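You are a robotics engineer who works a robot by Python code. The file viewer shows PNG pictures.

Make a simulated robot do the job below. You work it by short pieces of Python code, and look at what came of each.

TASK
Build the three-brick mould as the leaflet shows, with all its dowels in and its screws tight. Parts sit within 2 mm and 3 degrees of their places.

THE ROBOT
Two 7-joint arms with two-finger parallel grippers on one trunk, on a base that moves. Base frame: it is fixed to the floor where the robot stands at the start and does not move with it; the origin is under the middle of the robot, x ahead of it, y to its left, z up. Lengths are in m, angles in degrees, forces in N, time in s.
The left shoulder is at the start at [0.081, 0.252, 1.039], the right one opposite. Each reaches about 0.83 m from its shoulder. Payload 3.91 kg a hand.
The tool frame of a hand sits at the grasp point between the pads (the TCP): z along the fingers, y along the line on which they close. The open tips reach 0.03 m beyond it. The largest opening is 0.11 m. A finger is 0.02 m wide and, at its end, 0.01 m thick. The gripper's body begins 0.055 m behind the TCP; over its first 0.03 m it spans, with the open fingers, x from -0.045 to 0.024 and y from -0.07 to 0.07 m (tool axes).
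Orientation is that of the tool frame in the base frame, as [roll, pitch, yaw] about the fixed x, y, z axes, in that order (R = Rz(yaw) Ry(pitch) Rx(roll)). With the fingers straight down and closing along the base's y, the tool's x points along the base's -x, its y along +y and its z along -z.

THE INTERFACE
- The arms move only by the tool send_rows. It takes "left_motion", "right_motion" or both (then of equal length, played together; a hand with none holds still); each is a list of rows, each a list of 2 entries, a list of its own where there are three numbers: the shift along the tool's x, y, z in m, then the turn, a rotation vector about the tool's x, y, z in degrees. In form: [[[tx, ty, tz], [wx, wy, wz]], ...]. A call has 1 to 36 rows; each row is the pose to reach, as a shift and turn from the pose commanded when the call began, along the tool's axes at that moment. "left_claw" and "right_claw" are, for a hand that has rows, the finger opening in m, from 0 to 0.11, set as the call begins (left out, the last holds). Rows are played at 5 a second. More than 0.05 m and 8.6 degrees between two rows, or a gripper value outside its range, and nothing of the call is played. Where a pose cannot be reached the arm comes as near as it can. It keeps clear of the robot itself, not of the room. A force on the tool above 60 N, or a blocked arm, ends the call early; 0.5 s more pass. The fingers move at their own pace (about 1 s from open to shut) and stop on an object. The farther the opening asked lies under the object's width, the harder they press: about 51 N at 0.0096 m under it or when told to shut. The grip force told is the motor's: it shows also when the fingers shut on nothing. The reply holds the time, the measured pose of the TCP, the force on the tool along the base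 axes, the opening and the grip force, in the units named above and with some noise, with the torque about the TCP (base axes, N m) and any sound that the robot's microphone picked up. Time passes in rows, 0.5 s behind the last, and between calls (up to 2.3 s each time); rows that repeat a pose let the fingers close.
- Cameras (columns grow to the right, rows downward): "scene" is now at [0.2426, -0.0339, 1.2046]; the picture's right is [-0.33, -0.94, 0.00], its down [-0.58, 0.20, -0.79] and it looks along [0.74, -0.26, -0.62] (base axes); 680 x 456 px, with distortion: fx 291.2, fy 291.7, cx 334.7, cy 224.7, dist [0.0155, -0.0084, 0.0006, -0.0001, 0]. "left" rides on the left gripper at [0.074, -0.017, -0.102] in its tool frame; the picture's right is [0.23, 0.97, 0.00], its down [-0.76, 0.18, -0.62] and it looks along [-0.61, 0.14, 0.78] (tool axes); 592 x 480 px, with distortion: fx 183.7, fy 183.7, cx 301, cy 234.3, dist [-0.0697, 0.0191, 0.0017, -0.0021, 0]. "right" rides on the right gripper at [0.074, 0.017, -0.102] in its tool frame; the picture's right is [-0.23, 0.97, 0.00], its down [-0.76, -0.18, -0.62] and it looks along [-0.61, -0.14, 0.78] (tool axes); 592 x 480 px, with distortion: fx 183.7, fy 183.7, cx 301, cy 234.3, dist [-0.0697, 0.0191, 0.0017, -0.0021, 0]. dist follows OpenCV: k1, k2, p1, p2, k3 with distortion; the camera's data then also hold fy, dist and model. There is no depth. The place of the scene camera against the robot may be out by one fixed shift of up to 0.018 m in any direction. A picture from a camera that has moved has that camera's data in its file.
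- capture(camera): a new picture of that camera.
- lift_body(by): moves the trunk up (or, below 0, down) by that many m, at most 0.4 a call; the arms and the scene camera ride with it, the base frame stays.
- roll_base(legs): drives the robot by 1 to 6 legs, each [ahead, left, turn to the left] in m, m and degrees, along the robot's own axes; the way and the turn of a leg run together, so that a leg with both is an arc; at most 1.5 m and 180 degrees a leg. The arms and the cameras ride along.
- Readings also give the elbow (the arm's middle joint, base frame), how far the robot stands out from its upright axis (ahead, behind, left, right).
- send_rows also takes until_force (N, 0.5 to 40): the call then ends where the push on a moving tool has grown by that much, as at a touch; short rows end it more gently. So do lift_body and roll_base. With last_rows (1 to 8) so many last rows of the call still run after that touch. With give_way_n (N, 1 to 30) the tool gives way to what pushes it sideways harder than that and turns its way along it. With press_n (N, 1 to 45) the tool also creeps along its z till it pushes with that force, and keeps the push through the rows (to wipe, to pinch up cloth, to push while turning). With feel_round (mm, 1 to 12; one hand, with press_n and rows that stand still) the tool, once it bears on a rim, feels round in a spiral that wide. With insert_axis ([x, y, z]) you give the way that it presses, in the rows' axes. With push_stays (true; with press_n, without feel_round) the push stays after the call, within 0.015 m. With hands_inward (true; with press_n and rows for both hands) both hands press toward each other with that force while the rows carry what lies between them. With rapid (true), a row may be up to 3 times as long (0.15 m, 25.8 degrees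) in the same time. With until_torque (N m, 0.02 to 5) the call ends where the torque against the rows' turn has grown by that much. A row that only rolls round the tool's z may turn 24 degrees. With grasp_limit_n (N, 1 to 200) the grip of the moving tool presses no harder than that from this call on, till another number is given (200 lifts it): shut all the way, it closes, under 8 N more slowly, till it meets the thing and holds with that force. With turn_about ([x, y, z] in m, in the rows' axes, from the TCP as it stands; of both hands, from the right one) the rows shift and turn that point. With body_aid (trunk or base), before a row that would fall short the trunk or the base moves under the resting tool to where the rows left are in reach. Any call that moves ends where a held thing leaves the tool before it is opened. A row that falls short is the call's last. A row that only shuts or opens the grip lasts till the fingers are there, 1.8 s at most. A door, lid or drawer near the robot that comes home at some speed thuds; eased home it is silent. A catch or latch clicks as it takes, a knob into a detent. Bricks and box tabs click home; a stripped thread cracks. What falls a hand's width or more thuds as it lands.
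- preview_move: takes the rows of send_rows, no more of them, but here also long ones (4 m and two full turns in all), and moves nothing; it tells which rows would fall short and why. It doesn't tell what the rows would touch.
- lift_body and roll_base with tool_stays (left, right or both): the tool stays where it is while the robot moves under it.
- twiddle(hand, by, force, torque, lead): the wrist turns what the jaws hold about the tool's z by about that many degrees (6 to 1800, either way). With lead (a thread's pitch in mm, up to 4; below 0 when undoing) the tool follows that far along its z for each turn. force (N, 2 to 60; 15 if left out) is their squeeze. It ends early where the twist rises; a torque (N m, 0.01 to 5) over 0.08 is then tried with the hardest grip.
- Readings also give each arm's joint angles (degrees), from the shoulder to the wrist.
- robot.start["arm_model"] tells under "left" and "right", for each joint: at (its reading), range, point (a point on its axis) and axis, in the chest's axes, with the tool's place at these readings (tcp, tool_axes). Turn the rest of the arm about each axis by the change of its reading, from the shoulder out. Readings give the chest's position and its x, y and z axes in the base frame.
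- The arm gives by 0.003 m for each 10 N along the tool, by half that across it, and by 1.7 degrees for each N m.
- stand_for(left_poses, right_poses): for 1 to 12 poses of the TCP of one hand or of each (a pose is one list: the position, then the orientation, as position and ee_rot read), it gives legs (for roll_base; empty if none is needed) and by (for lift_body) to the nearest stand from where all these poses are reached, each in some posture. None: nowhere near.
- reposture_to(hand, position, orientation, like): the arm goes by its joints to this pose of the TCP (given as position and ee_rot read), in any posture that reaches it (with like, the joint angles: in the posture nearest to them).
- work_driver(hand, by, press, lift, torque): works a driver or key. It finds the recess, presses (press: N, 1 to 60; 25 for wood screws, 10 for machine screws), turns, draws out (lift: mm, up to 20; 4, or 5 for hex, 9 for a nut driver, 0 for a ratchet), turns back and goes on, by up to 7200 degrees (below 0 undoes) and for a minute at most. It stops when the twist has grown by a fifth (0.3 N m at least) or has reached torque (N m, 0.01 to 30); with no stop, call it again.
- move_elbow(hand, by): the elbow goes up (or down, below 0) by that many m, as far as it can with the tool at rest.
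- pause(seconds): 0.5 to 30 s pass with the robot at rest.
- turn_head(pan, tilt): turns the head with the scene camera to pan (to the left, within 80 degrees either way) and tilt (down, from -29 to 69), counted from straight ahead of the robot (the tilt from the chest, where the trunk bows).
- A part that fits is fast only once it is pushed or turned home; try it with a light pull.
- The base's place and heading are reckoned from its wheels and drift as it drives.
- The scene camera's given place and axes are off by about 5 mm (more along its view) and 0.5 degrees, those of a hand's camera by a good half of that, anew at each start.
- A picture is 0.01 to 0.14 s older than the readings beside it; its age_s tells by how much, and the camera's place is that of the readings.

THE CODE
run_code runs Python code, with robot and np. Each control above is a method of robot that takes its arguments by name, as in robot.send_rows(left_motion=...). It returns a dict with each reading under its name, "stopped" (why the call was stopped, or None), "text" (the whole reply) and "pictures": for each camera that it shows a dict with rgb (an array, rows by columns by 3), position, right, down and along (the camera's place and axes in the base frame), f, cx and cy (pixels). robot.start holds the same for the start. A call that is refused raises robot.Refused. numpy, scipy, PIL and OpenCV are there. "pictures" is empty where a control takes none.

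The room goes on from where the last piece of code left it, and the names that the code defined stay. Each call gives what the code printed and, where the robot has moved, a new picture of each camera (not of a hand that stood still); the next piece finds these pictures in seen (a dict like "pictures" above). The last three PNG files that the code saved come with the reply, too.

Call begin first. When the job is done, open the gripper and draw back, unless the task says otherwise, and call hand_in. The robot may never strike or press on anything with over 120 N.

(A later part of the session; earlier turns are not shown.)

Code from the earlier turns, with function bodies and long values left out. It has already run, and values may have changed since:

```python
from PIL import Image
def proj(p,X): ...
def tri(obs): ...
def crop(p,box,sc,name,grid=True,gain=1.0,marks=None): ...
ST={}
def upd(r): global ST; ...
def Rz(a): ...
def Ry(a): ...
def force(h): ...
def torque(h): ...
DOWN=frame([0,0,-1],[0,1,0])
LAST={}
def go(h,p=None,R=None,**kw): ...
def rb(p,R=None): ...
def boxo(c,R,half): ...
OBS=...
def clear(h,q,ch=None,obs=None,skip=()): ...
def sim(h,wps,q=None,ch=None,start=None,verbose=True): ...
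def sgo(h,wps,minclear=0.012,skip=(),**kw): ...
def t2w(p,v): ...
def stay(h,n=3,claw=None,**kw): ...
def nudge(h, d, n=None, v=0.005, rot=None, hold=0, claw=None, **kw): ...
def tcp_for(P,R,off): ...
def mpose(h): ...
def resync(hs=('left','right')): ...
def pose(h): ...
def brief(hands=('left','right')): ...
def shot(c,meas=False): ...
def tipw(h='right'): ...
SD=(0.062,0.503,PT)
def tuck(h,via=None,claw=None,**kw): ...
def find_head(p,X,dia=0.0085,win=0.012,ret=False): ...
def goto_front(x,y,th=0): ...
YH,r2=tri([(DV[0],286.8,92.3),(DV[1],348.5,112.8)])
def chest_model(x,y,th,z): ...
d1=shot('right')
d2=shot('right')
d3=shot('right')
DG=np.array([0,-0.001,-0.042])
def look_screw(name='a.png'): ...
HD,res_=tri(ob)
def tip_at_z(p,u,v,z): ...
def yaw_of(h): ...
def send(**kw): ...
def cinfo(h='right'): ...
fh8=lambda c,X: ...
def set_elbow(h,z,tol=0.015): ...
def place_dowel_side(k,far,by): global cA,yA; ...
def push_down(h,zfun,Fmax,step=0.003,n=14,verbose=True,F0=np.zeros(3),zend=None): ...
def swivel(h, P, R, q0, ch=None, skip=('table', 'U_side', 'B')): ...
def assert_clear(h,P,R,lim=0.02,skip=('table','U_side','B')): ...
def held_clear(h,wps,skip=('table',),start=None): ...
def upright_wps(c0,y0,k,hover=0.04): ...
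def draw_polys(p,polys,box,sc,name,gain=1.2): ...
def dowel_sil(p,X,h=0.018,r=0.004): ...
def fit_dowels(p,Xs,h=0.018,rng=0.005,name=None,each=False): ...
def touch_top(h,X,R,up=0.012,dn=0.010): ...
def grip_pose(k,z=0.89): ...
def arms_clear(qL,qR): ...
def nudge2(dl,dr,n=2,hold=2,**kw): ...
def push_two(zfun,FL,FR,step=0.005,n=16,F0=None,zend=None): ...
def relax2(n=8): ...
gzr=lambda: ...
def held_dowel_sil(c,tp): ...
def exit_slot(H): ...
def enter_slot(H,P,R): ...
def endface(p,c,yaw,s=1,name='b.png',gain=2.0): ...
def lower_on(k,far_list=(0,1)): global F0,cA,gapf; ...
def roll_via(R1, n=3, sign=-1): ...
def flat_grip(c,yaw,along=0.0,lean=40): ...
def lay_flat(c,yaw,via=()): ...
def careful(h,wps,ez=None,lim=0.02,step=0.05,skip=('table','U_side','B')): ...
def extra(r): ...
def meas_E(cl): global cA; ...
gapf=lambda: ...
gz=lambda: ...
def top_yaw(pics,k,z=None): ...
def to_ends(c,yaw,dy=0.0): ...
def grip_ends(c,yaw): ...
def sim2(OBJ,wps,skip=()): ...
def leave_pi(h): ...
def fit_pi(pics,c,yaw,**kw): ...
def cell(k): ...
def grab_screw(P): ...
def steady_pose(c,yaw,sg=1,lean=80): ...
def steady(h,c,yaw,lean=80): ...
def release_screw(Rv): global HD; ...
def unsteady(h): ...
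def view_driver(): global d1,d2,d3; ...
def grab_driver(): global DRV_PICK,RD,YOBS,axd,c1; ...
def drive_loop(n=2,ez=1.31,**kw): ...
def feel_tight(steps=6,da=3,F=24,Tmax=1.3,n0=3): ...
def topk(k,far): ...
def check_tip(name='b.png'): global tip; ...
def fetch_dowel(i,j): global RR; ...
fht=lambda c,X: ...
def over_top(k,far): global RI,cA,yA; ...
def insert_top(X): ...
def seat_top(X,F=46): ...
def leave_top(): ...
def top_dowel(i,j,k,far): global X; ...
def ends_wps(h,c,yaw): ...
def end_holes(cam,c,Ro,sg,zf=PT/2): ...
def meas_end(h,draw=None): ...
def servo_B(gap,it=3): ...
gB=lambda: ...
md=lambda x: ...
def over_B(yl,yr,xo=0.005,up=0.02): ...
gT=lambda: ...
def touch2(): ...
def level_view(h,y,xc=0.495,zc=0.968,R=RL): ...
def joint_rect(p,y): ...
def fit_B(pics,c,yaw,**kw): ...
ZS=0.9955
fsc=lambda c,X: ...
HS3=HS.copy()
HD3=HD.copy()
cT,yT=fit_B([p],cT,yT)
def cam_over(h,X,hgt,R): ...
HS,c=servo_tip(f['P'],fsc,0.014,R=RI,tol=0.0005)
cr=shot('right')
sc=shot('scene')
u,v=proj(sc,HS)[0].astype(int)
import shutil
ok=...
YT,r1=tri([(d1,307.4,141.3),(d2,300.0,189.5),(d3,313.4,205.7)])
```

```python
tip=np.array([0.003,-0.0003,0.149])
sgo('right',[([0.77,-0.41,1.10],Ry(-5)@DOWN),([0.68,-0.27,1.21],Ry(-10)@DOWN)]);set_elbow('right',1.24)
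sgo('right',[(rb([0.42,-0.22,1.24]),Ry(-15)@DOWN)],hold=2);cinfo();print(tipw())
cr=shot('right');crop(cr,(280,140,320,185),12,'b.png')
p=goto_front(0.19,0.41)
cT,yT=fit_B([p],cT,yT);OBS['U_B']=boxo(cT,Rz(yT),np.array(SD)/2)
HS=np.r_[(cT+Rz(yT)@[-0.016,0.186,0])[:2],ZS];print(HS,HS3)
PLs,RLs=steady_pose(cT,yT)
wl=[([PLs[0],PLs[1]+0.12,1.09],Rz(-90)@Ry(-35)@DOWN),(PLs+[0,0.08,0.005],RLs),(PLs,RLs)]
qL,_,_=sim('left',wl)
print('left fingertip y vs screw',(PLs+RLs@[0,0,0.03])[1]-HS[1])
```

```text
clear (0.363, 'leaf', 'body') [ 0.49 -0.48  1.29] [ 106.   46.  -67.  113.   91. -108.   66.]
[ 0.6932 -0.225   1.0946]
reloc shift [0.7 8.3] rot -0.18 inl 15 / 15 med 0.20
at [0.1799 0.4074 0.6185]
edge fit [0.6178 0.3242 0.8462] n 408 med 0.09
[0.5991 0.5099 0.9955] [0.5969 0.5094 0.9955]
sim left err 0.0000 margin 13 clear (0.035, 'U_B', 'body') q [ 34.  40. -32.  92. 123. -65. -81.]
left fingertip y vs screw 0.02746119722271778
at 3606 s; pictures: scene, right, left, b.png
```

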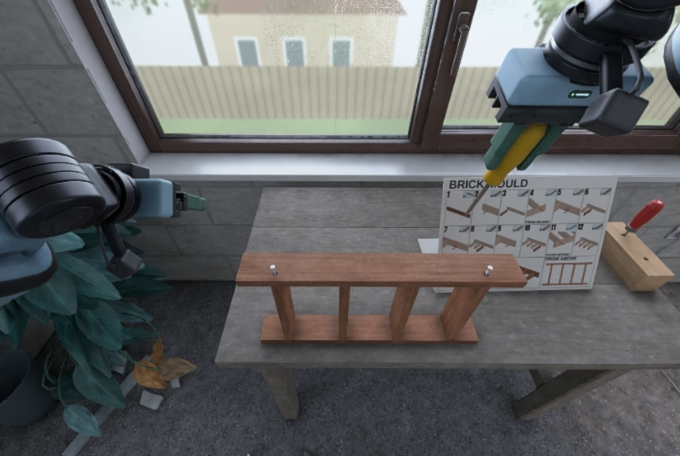

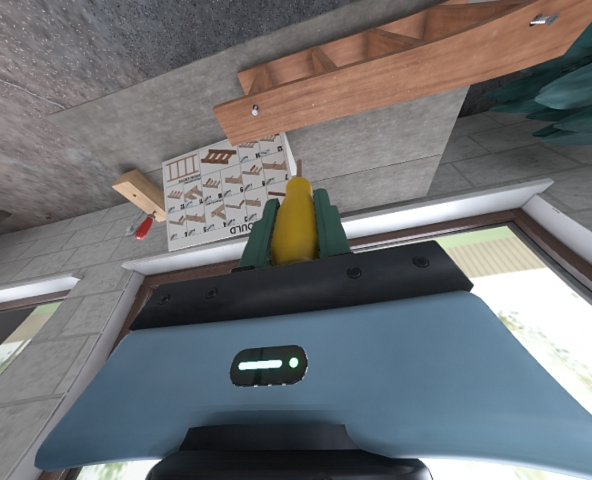

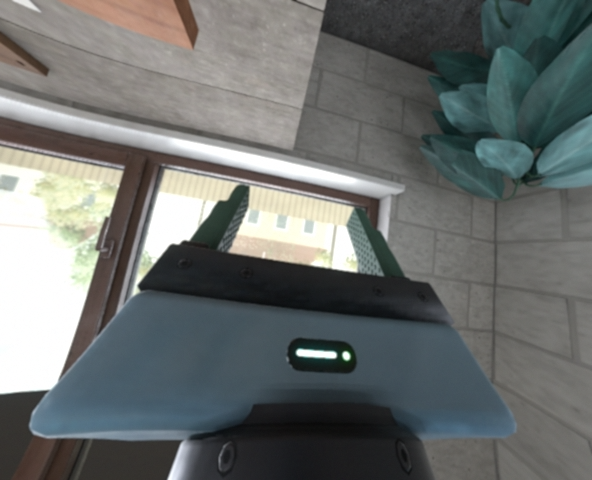

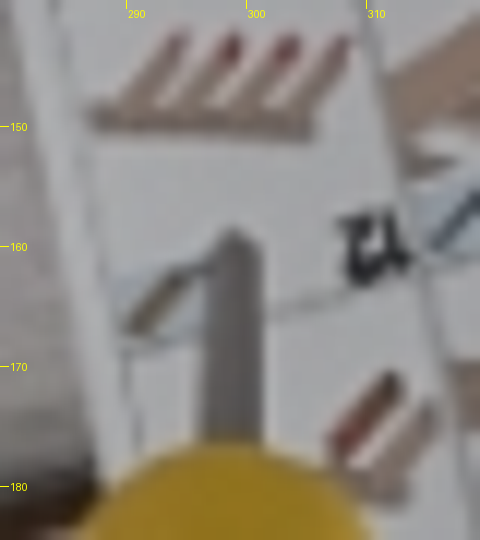

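```python
tip=tip_at_z(cr,299.0,158.8,0.149);print(tip)
steady('left',cT,yT)
set_elbow('right',1.34);cinfo()
TPt=np.r_[(cT+Rz(yT)@[0.0,0.145,0])[:2],ZS]
wr=[(tcp_for(TPt+[0.01,0,0.06],DOWN,tip),DOWN),(tcp_for(TPt+[0,0,0.012],DOWN,tip),DOWN)]
qR,_,_=sim('right',wr);print(arms_clear(ST['left_joint angles'],qR))
sgo('right',wr,hold=2);cinfo()
r=nudge('right',[0,0,-0.02],n=20,until_force=2.5);stay('right',2);print(r['stopped'] is not None,'tip height at touch',(tipw()[2]-ZS)*1000);L=tip[2]+(tipw()[2]-ZS)
nudge('right',[0,0,0.04],v=0.01,hold=1);cr=shot('right');print(L,tip_at_z(cr,299.0,158.8,L))
crop(cr,(270,130,350,185),9,'a.png',marks=proj(cr,[HD3]))
```

```text
[ 0.0026 -0.0002  0.149 ]
edge fit [0.6167 0.3246 0.8337] n 60 med 0.25
L [0.6128 0.5675 0.9906] d [-0.4  0.2  1.5] z [ 0.011 -0.985 -0.174] y [1.    0.011 0.001] F [-1.1 -0.2  0.4] T [0.16 0.19 0.02] gap 0.0617 gf 51.1 J [ 33  39 -30  92 122 -66 -80]
clear (0.266, 'scr4', 'body') [ 0.42 -0.07  1.34] [120.  49. -84. 113.  97. -98.  66.]
sim right err 0.0000 margin 17 clear (0.187, 'scr3', 'body') q [112.   2. -89.  78. 102. -93.  77.]
(0.192, 'body', 'body')
clear (0.187, 'scr3', 'body') [0.52 0.18 1.32] [111.   2. -89.  79. 101. -94.  78.]
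True tip height at touch 0.38892126962597473
0.14938892126962597 [ 0.0025 -0.0002  0.1494]
at 3625 s; pictures: scene, right, left, a.png
```

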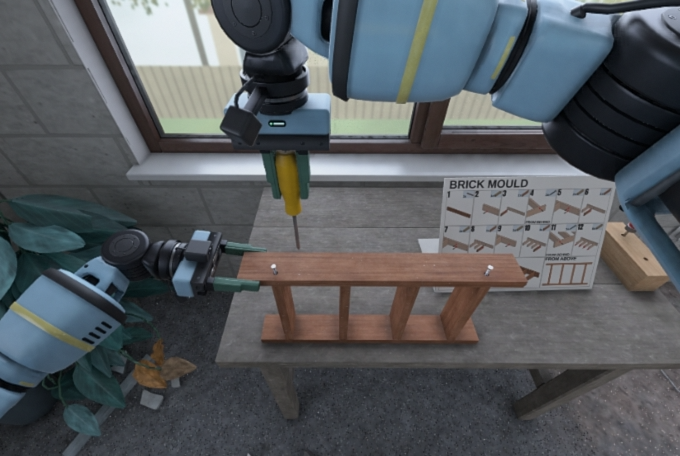

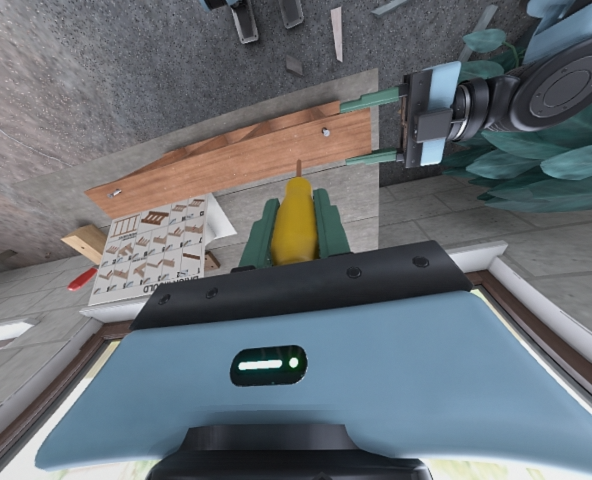

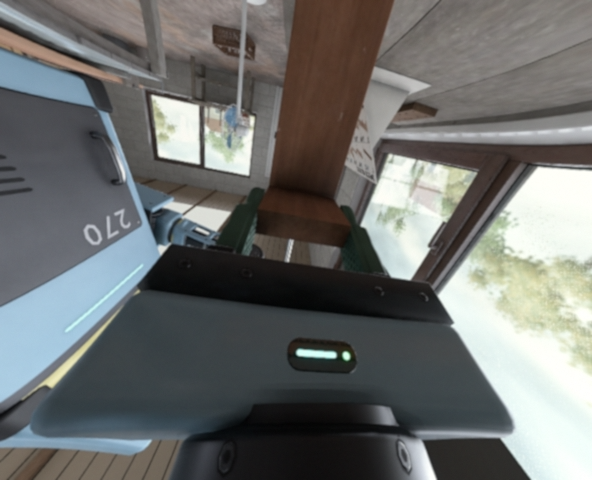

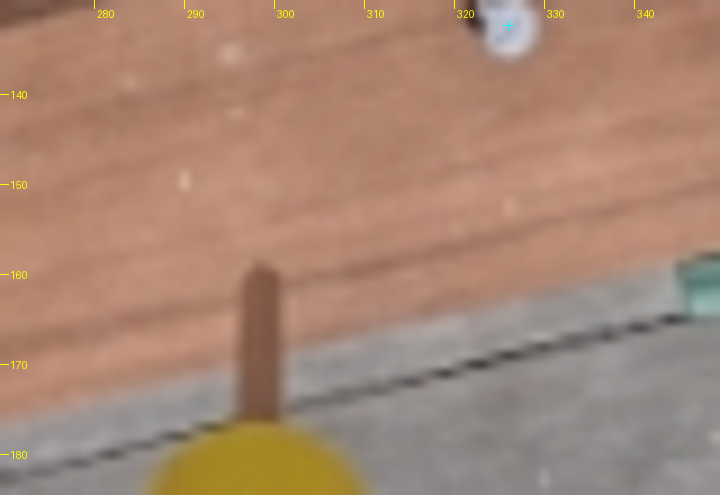

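```python
tip=tip_at_z(cr,298.7,158.8,0.1494);print(tip);SCR=dict(h0=0.0205,turned=0)
f=find_head(cr,np.r_[HD3[:2],ZS+0.0205]);HS=np.r_[f['P'][:2],ZS];print(HS);OBS.pop('scr3',None)
drive_loop(2,ez=1.33)
```

```text
[ 0.0026 -0.0006  0.1494]
[0.5972 0.5102 0.9955]
aim [[-0.1, 0.6], [0.3, -0.4]]
  >> turned: 737.0
t 3686.5 tip [-0.1  0.1 17.5]
L [0.6131 0.5676 0.991 ] d [-0.1  0.3  1.9] z [ 0.014 -0.984 -0.175] y [1.    0.014 0.003] F [-0.1 -0.1 -0.9] T [-0.05 -0.07 -0.11] gap 0.0617 gf 51.2 J [ 33  39 -30  93 122 -66 -80]
R [0.5985 0.5096 1.1624] d [0. 0. 0.] z [ 0.001 -0.001 -1.   ] y [ 0.682  0.732 -0.   ] F [-0.5  0.5 -0.9] T [ 0.03 -0.    0.01] gap 0.0268 gf 51.4 J [ 104   -5  -77   76   91 -103  125]
est head 16.7
aim [[-0.5, -0.9], [-0.4, -0.9], [-0.3, 0.2]]
  >> turned: 753.0
t 3744.9 tip [ 1.3  0.9 12.8]
L [0.6132 0.5675 0.9908] d [0.1 0.1 1.7] z [ 0.012 -0.985 -0.174] y [1.    0.012 0.002] F [ 1.1 -0.5 -1. ] T [-0.07  0.02  0.02] gap 0.0617 gf 50.8 J [ 34  40 -30  93 122 -66 -80]
R [0.5987 0.5088 1.1577] d [0. 0. 0.] z [-0.003 -0.005 -1.   ] y [ 0.803  0.596 -0.005] F [-1.4 -0.7  0. ] T [ 0.   -0.01 -0.01] gap 0.0268 gf 51.3 J [ 100   -6  -73   76   86 -107  135]
est head 12.8
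at 3745 s; pictures: scene, right, a.png
```

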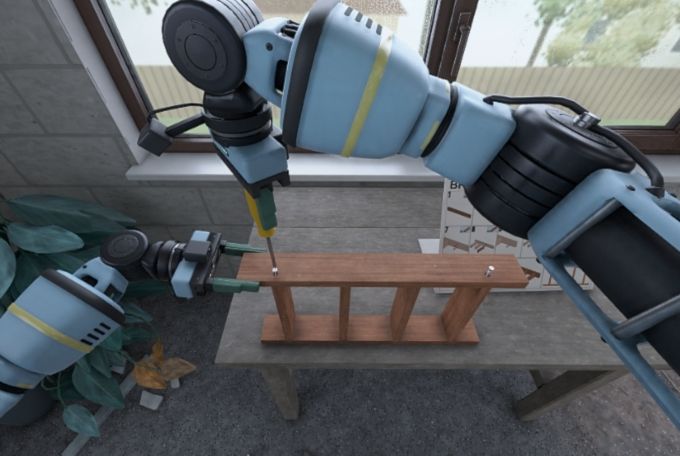

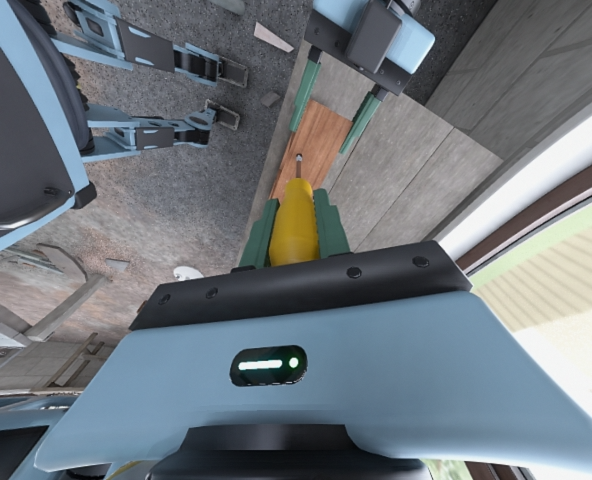

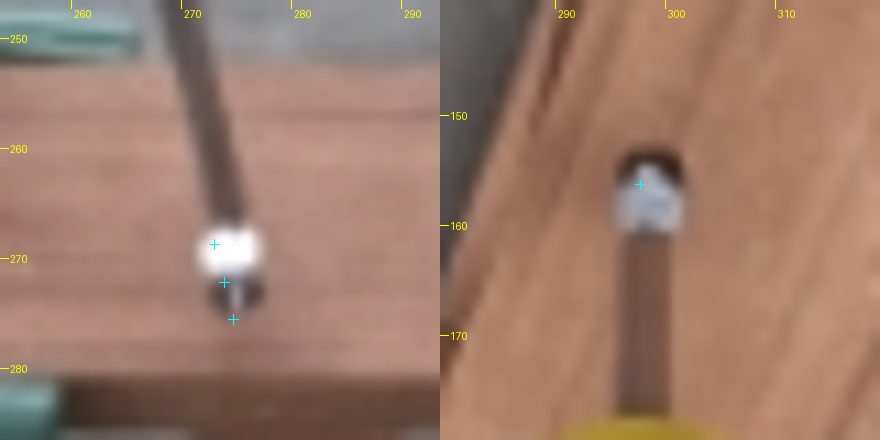

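```python
drive_loop(3,ez=1.33)
```

```text
aim [[1.5, -0.7], [0.3, 0.1]]
  >> turned: 826.0
t 3808.0 tip [0.  0.7 5.8]
L [0.613  0.5675 0.99  ] d [-0.2  0.2  0.9] z [ 0.014 -0.985 -0.172] y [1.    0.014 0.   ] F [ 0.4 -0.2  0.2] T [-0.16  0.06 -0.05] gap 0.0617 gf 50.8 J [ 33  40 -30  93 122 -66 -80]
R [0.5983 0.5085 1.1507] d [0. 0. 0.] z [ 0.004 -0.004 -1.   ] y [ 0.696  0.718 -0.   ] F [-0.1 -0.1 -0.1] T [0. 0. 0.] gap 0.0268 gf 51.0 J [  99   -6  -73   76   85 -107  126]
est head 8.6
aim [[0.6, 0.8], [0.1, -0.5]]
  >> turned: 754.0
t 3864.4 tip [ 0.7  0.2 -0.1]
L [0.6132 0.5674 0.9896] d [-0.   0.1  0.5] z [ 0.011 -0.985 -0.174] y [1.    0.011 0.001] F [-1.2  0.4  0.1] T [-0.17 -0.03 -0.18] gap 0.0617 gf 50.9 J [ 33  40 -30  93 122 -66 -80]
R [0.5998 0.5073 1.1448] d [0. 0. 0.] z [-0.003 -0.002 -1.   ] y [ 0.81   0.587 -0.003] F [-1.  -0.1  0.1] T [ 0.    0.02 -0.01] gap 0.0267 gf 50.5 J [  93   -7  -66   76   78 -112  134]
est head 4.7
aim [[1.5, 0.4], [1.3, 0.7], [-0.7, -0.4], [-0.3, 0.4]]
  >> turned: 654.0
t 3920.2 tip [-0.3  0.3 -4.9]
L [0.6133 0.5668 0.9907] d [ 0.1 -0.5  1.6] z [ 0.013 -0.985 -0.174] y [1.    0.012 0.002] F [-1.1  0.3  0.7] T [-0.08  0.03 -0.02] gap 0.0617 gf 50.6 J [ 33  39 -30  92 122 -66 -80]
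R [0.5989 0.5093 1.14  ] d [0. 0. 0.] z [ 0.005 -0.009 -1.   ] y [ 0.774  0.634 -0.002] F [-1.3 -0.2 -0.9] T [ 0.02 -0.    0.  ] gap 0.0267 gf 51.1 J [  94   -7  -69   76   78 -110  131]
est head 1.4
at 3920 s; pictures: scene, right, a.png
```

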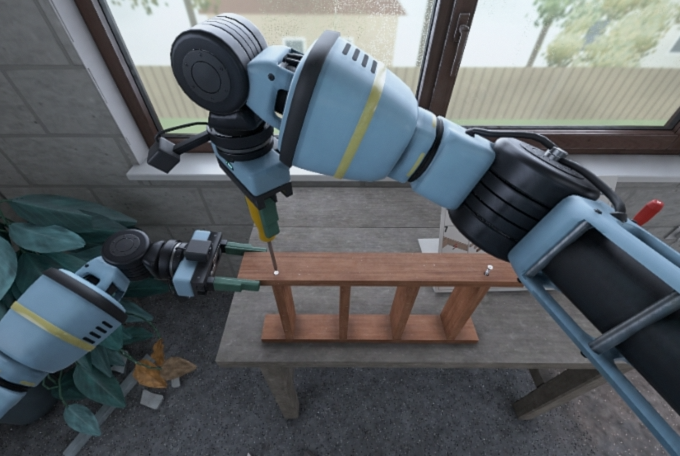

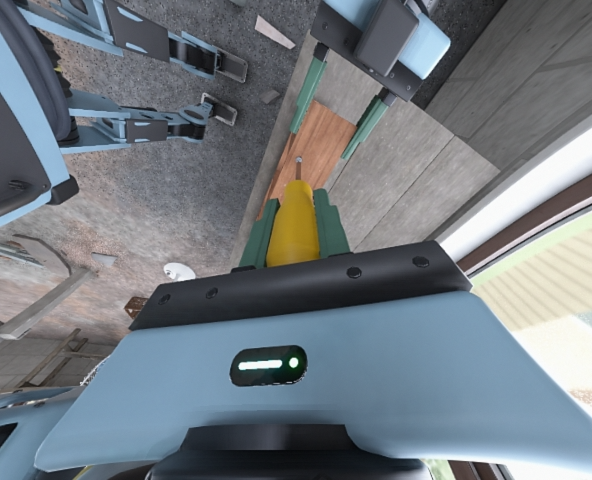

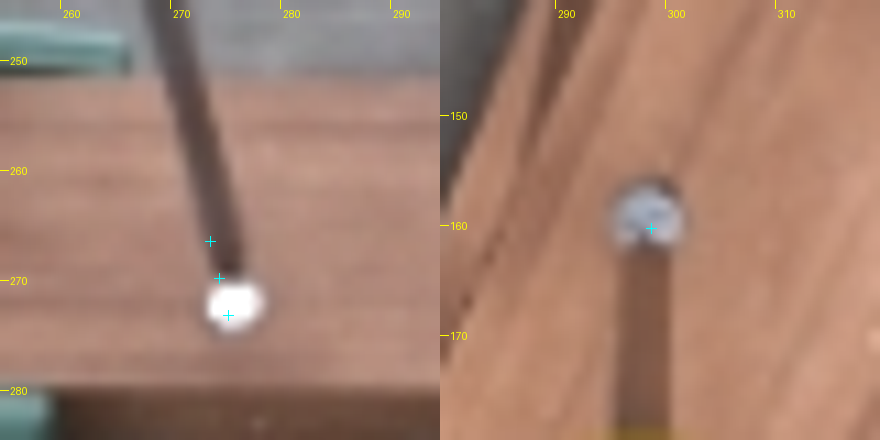

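```python
print(LAST['r']['text'][-500:])
def measure_tip(TPt,u=None,v=None):
    p,R=mpose('right');t=p+R@tip
    go('right',tcp_for([t[0],t[1],max(t[2],ZS)+0.014],R,tip),R,v=0.008)
    go('right',tcp_for(TPt+[0,0,0.012],DOWN,tip),DOWN,hold=1)
    r=nudge('right',[0,0,-0.032],n=30,until_force=2.5);stay('right',2);L=tip[2]+(tipw()[2]-ZS);print('touch',r['stopped'] is not None,'L',L)
    nudge('right',[0,0,0.025],v=0.01,hold=1);cr=shot('right');crop(cr,(280,135,320,185),12,'a.png');return L,cr
L,cr=measure_tip(np.r_[(cT+Rz(yT)@[-0.012,0.165,0])[:2],ZS])
```

```text
orque: [0.02, -0.01, 0.0]
right_finger_gap: 0.0267
right_grip_force: 51.1
right_joint angles: [93.7, -7.1, -68.7, 76.1, 78.5, -110.3, 131.4]
right_elbow: [0.5826, 0.024, 1.2305]
trunk travel left (down, up): [-0.505, 0.009]
robot x, y, heading: [0.3021, 0.287, -15.0]
stands out: [0.488, 0.28, 0.531, 0.313]
chest position: [0.2961, 0.289, 1.2554]
chest axes: [[0.9532, -0.2559, -0.1613], [0.2592, 0.9658, -0.0001], [0.1558, -0.0418, 0.9869]]
head pan, tilt: [0.1, 45.0]
stops so far: 2
turned: 654.0
touch True L 0.13951314119433916
at 3931 s; pictures: scene, right, a.png
```

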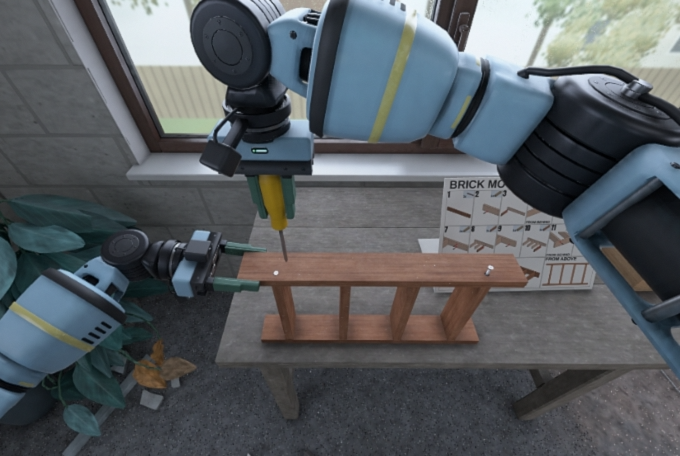

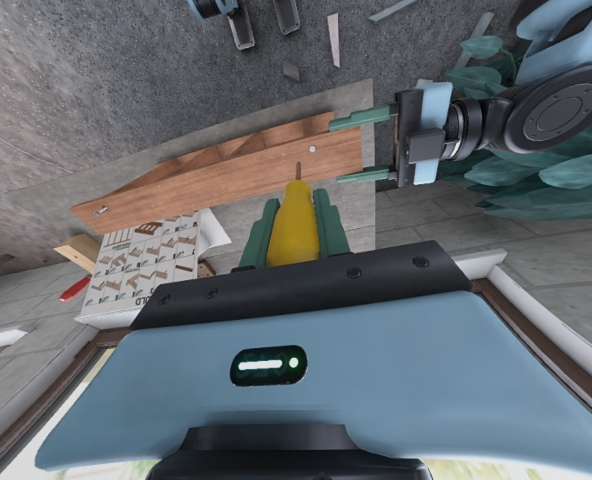

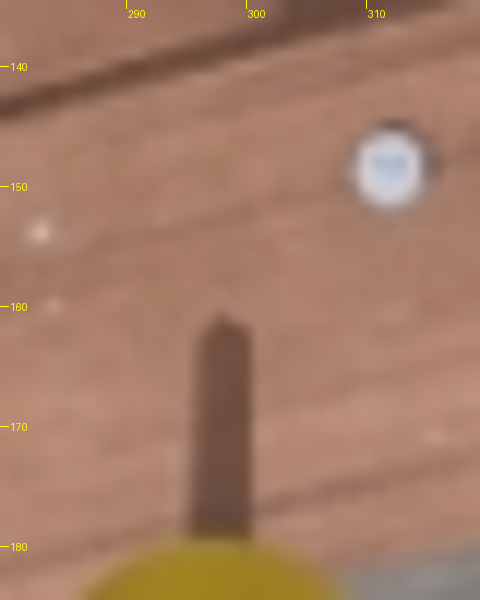

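```python
tip=tip_at_z(cr,298.2,161.0,L);print(tip)
SCR['h0']+=0.001
drive_loop(1,ez=1.32);print(SCR)
```

```text
[ 0.0028 -0.0012  0.1395]
aim [[-1.5, -2.2], [-0.5, -0.3]]
  >> turned: 268.0 | stopped: the twist has grown
t 3969.0 tip [ 3.7  0.2 -5.3]
L [0.6135 0.567  0.9898] d [ 0.3 -0.3  0.7] z [ 0.011 -0.985 -0.174] y [1.    0.011 0.002] F [-0.4  0.7 -0.7] T [-0.04  0.02 -0.08] gap 0.0617 gf 51.0 J [ 33  39 -30  92 122 -66 -80]
R [0.5983 0.5085 1.1297] d [0. 0. 0.] z [-0.009  0.013 -1.   ] y [-0.807 -0.591  0.   ] F [-1.5 -0.9 -1.2] T [-0.02  0.09  0.03] gap 0.0267 gf 50.5 J [  97   -5  -75   77   85 -104  -45]
est head 1.0
{'h0': 0.021500000000000002, 'turned': 3992.0}
at 3969 s; pictures: scene, right, a.png
```

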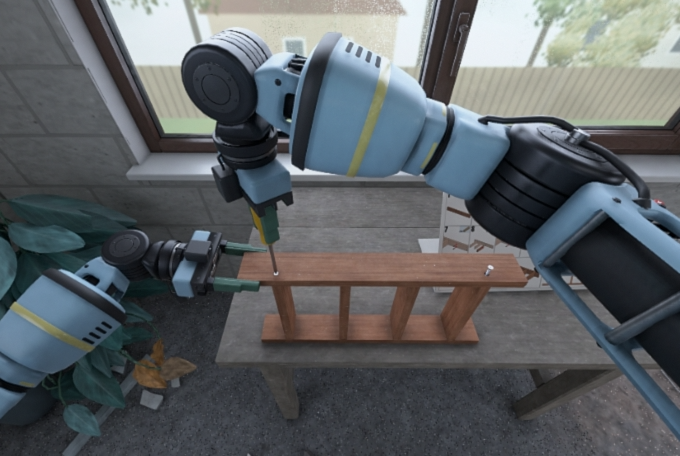

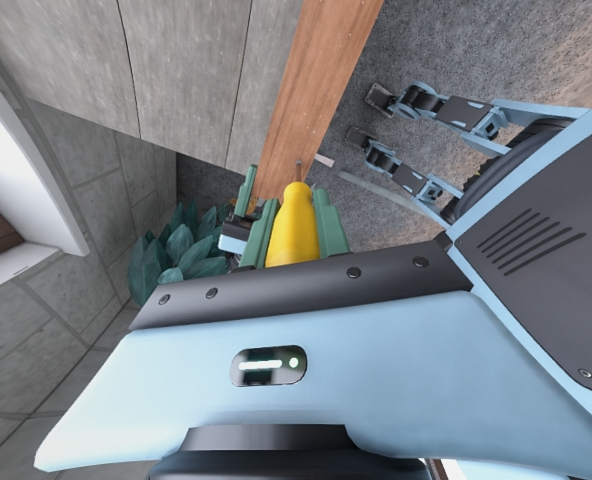

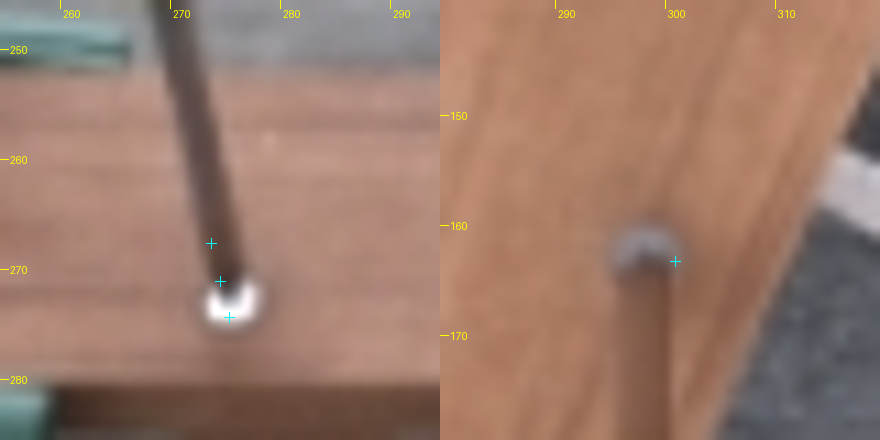

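```python
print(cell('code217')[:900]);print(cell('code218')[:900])
lg=feel_tight(steps=20,da=4,F=24,Tmax=1.25);brief();look_screw()
```

```text
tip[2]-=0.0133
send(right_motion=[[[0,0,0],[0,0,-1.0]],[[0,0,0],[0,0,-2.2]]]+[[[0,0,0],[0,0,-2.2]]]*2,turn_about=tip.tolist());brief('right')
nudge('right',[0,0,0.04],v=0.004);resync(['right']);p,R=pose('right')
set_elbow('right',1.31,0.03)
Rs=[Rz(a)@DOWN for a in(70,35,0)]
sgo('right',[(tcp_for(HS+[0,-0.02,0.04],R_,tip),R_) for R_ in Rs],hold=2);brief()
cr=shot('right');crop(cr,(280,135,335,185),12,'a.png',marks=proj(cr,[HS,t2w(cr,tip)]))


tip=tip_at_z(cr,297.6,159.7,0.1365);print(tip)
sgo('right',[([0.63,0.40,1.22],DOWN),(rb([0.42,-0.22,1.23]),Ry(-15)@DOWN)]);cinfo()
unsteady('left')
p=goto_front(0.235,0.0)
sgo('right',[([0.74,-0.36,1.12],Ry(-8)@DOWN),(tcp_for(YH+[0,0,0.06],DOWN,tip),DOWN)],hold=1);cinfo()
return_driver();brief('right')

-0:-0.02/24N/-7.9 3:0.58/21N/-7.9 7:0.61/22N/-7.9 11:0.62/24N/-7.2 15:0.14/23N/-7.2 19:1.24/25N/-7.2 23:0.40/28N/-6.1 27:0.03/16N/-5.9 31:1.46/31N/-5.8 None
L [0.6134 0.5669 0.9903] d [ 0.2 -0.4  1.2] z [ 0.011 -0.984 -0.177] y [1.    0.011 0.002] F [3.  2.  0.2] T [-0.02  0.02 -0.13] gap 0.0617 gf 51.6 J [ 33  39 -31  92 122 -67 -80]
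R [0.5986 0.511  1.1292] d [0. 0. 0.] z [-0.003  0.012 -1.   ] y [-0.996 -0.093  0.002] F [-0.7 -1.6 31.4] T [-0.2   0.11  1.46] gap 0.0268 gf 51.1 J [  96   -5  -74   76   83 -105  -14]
at 3980 s; pictures: scene, right, a.png
```

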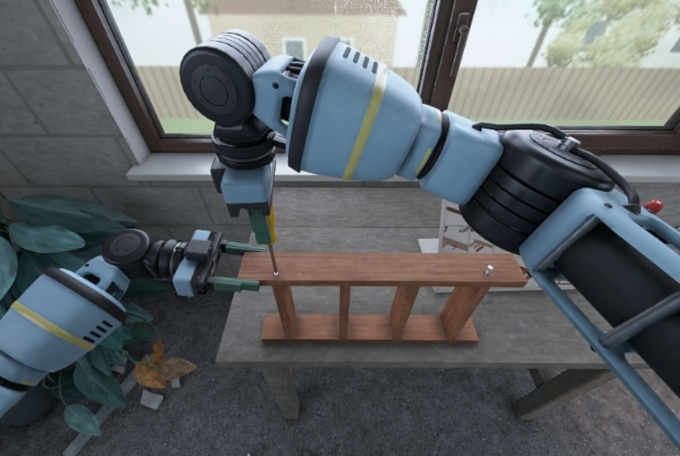

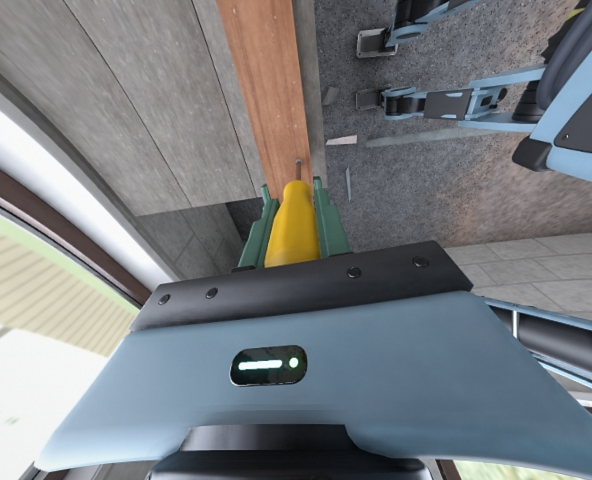

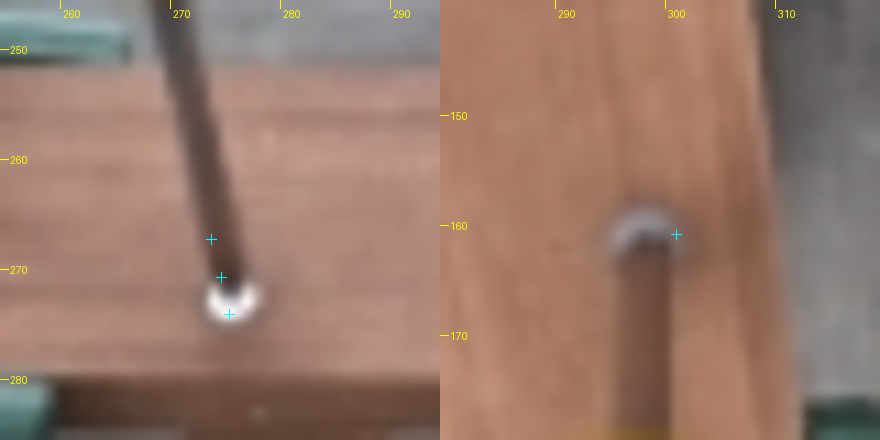

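```python
for i in range(4):
    r=upd(robot.pause(seconds=0.6));print(torque('right'),force('right'),np.round((tipw()-HS)*1000,1),[l for l in r['text'].split('\n') if 'sound' in l])
```

```text
[-0.147   0.2289  0.67  ] [-0.9248 -0.7777 23.1   ] [ 3.7  1.4 -5.8] []
[-0.186   0.1453  1.14  ] [-0.5282 -1.0822 26.1   ] [ 3.   1.4 -7.5] []
[-0.2299  0.1538  0.77  ] [-0.8978 -0.874  36.6   ] [ 2.9  1.2 -7.5] []
[-0.1347  0.2219  0.69  ] [-0.5437 -1.398  22.    ] [ 3.1  1.1 -7.5] []
at 3982 s; pictures: scene
```

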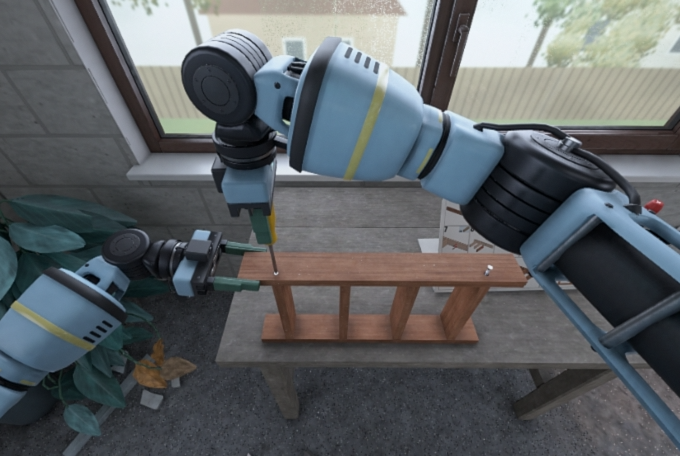

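```python
def samp(n=8):
    T=[];F=[];Z=[]
    for i in range(n):
        r=upd(robot.pause(seconds=0.5));T.append(torque('right')[2]);F.append(force('right')[2]);Z.append((tipw()[2]-ZS)*1000)
        s_=[l for l in r['text'].split('\n') if 'sound' in l or 'crack' in l]
        if s_:print(s_)
    return np.array(T),np.mean(F),np.mean(Z)
def feel2(steps,da=3,F=26,Tmax=1.1,n=6,first=True):
    y0=yaw_of('right');tot=0
    for i in range(0 if first else 1,steps+1):
        if i:
            r=send(right_motion=[[[0,0,0],[0,0,da*k/2]] for k in(1,2)]+[[[0,0,0],[0,0,da]]]*2,press_n=F,turn_about=tip.tolist())
            y1=yaw_of('right');tot+=(y0-y1+180)%360-180;y0=y1
        T,Fm,Z=samp(n);print('%4.0f  T %.2f +- %.2f  F %.0f  z %.1f'%(tot,T.mean(),T.std(),Fm,Z),np.round(T,2))
        if T.mean()>Tmax or (i and r['stopped']):break
feel2(4)
look_screw()
```

```text
0  T 0.60 +- 0.24  F 22  z -7.6 [1.   0.68 0.29 0.76 0.44 0.45]
   3  T 0.51 +- 0.28  F 25  z -7.1 [0.04 0.87 0.76 0.3  0.59 0.5 ]
   5  T 0.50 +- 0.24  F 25  z -7.2 [0.65 0.77 0.72 0.5  0.2  0.17]
   9  T 1.13 +- 0.55  F 26  z -6.4 [0.89 1.71 1.49 1.31 0.03 1.33]
at 4000 s; pictures: scene, right, a.png
```

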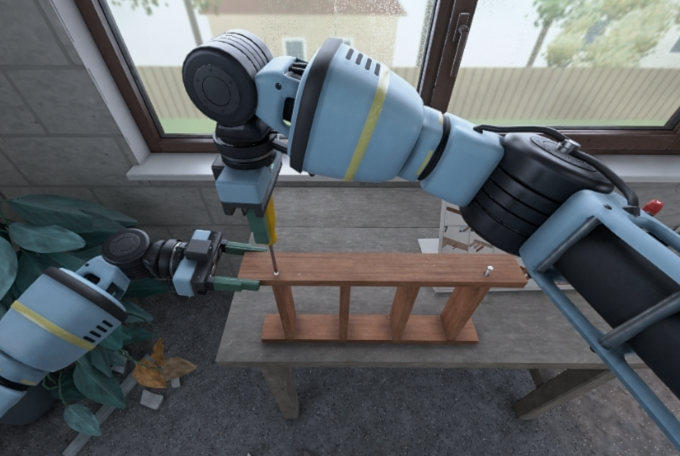

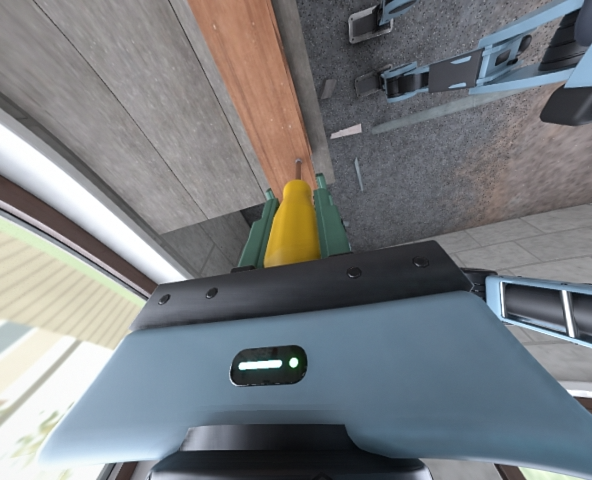

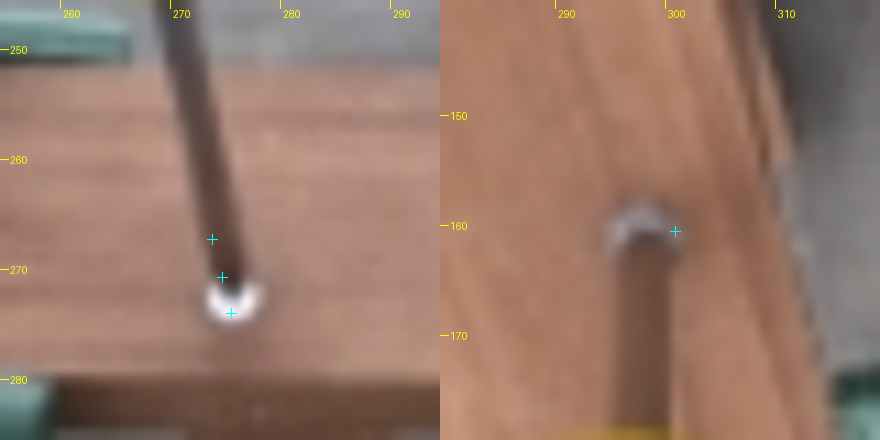

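```python
def feel2(steps,da=3,F=26,Tmax=1.1,n=6,first=True,need=2):
    y0=yaw_of('right');tot=0;cnt=0
    for i in range(0 if first else 1,steps+1):
        if i:
            r=send(right_motion=[[[0,0,0],[0,0,da*k/2]] for k in(1,2)]+[[[0,0,0],[0,0,da]]]*2,press_n=F,turn_about=tip.tolist())
            y1=yaw_of('right');tot+=(y0-y1+180)%360-180;y0=y1
        T,Fm,Z=samp(n);print('%4.0f  T %.2f +- %.2f  F %.0f  z %.1f gap %.1f'%(tot,T.mean(),T.std(),Fm,Z,ST['right_finger_gap']*1000),np.round(T,2))
        cnt=cnt+1 if T.mean()>Tmax else 0
        if cnt>=need or T.mean()>Tmax+0.3 or (i and r['stopped']) or ST['right_joint angles'][6]>155:break
feel2(8,da=4,F=25,Tmax=1.0,n=8)
look_screw()
```

```text
0  T 0.82 +- 0.35  F 26  z -6.5 gap 26.7 [1.1  0.4  1.48 0.3  0.81 0.95 0.85 0.68]
   4  T 0.81 +- 0.21  F 26  z -6.4 gap 27.8 [1.28 0.8  0.92 0.66 0.86 0.67 0.58 0.72]
   8  T 0.55 +- 0.28  F 23  z -7.1 gap 28.2 [0.48 0.16 1.04 0.22 0.39 0.66 0.74 0.71]
  12  T 0.42 +- 0.21  F 25  z -7.1 gap 28.8 [0.38 0.48 0.48 0.   0.38 0.36 0.81 0.49]
  16  T 0.45 +- 0.16  F 25  z -7.3 gap 29.6 [0.63 0.31 0.47 0.35 0.77 0.34 0.31 0.42]
  20  T 0.36 +- 0.18  F 24  z -7.4 gap 29.7 [0.62 0.2  0.5  0.27 0.57 0.29 0.39 0.08]
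  24  T 0.26 +- 0.21  F 25  z -7.5 gap 30.0 [ 0.5   0.45  0.04 -0.01  0.06  0.12  0.56  0.33]
  29  T 0.30 +- 0.25  F 25  z -7.4 gap 30.5 [0.25 0.49 0.29 0.36 0.01 0.14 0.81 0.03]
  32  T 0.00 +- 0.01  F 25  z -7.4 gap 30.5 [-0.01  0.01  0.03  0.01  0.    0.01 -0.02  0.01]
at 4047 s; pictures: scene, right, a.png
```

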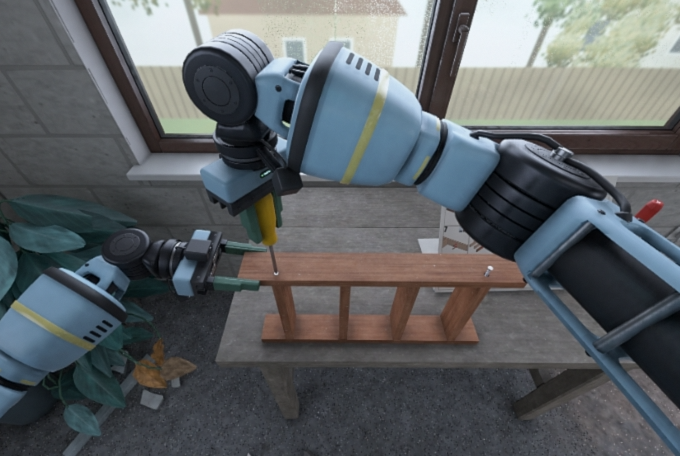

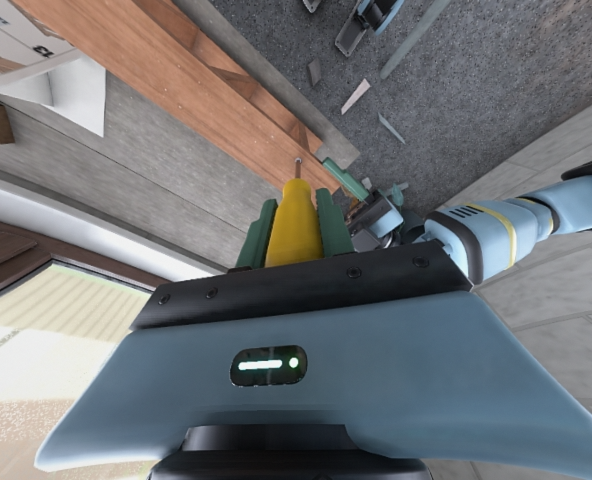

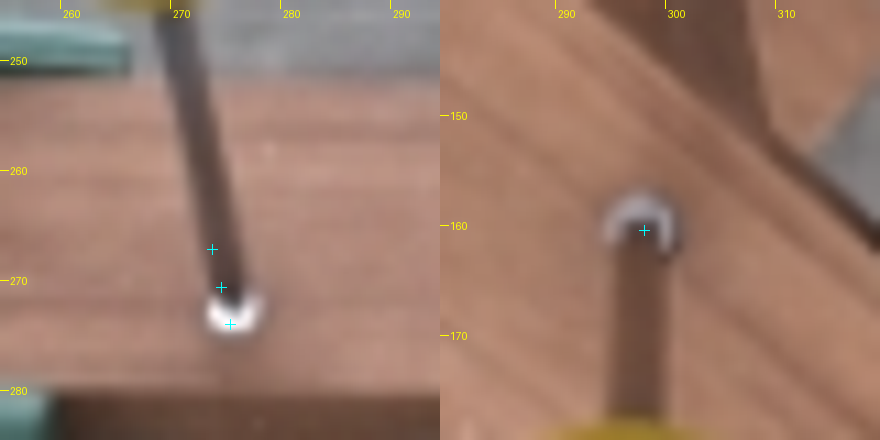

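```python
tot=0
for i in range(12):
    r=send(right_motion=[[[0,0,0],[0,0,-4*k/2]] for k in(1,2)]+[[[0,0,0],[0,0,-4]]]*2,press_n=15,turn_about=tip.tolist());tot-=4
    T,Fm,Z=samp(3);print(tot,np.round(T,2),round(Fm),round(Z,1),ST['right_finger_gap'])
    if ST['right_finger_gap']<0.0272 or T.mean()<-0.25:break
brief()
```

```text
-4 [-0.18 -0.15 -0.35] 16 -7.7 0.0304
-8 [0.02 0.03 0.  ] 14 -7.3 0.0306
-12 [ 0.   -0.02  0.19] 14 -7.3 0.0298
-16 [0.5  0.17 0.29] 14 -8.1 0.0293
-20 [ 1.1  -0.02  0.02] 9 -7.0 0.0285
-24 [0.02 0.2  0.01] 7 -7.1 0.0273
-28 [ 0.23 -0.03  0.03] 12 -7.2 0.0268
L [0.613  0.5665 0.9901] d [-0.2 -0.8  1. ] z [ 0.008 -0.985 -0.174] y [1.    0.007 0.004] F [ 1.2 -1.3  1.3] T [ 0.09 -0.06  0.05] gap 0.0617 gf 50.9 J [ 33  39 -30  92 122 -67 -80]
R [0.5999 0.5105 1.1278] d [-0.1 -0.   0.1] z [-0.004  0.023 -1.   ] y [-0.989  0.146  0.007] F [-2.3  0.9 15.6] T [0.06 0.23 0.03] gap 0.0268 gf 51.1 J [  94   -6  -72   77   81 -106   -1]
at 4065 s; pictures: scene, right
```

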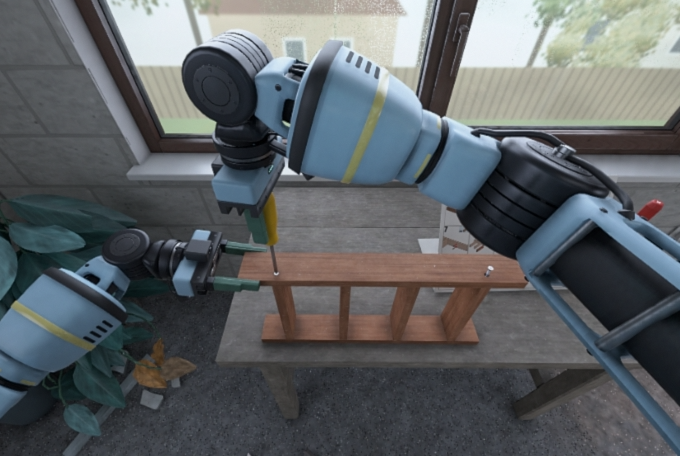

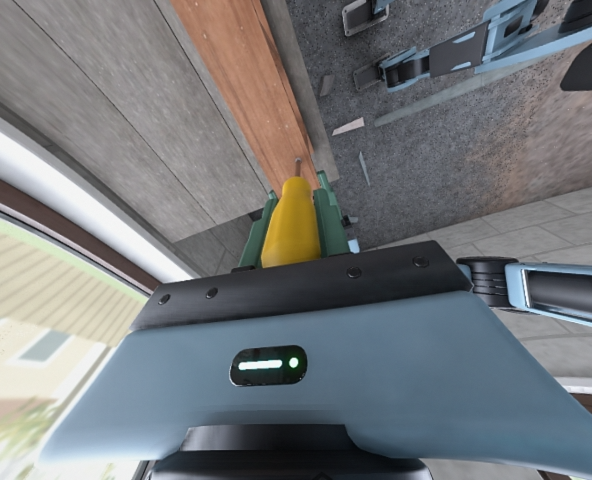

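```python
resync(['right'])
nudge('right',[0,0,0.04],v=0.004);resync(['right']);p,R=pose('right')
set_elbow('right',1.31,0.03)
Rs=[Rz(a)@DOWN for a in(55,28,0)]
tip=np.array([0.004,-0.001,0.135])
sgo('right',[(tcp_for(HS+[0,-0.02,0.04],R_,tip),R_) for R_ in Rs],hold=2);brief()
cr=shot('right');sc=shot('scene');mk=t2w(cr,[[0,0,z_] for z_ in(0,0.03,0.06,0.1,0.135)])
a=crop(cr,(255,130,345,270),5,'a.png',marks=proj(cr,mk));u,v=proj(sc,mk[2])[0].astype(int);b=crop(sc,(u-45,v-70,u+45,v+70),5,'a.png',marks=proj(sc,mk))
Image.fromarray(np.hstack([np.array(a),np.array(b)])).save('a.png');crop(cr,(280,135,335,185),12,'b.png')
```

```text
(resync right 5.5 mm)
L [0.613  0.5665 0.99  ] d [-0.2 -0.8  0.9] z [ 0.007 -0.985 -0.174] y [1.    0.007 0.003] F [-1.6 -0.2  3.1] T [-0.01 -0.07 -0.11] gap 0.0617 gf 50.6 J [ 33  39 -30  92 122 -67 -80]
R [0.6016 0.4882 1.1686] d [ 1.1 -0.8 -1.1] z [-0.002  0.005 -1.   ] y [-0.004  1.     0.005] F [-0.4 -0.1 -1.5] T [ 0.   -0.01  0.03] gap 0.0267 gf 51.0 J [ 106   -1  -80   78   95 -101   81]
at 4071 s; pictures: scene, right, a.png, b.png
```

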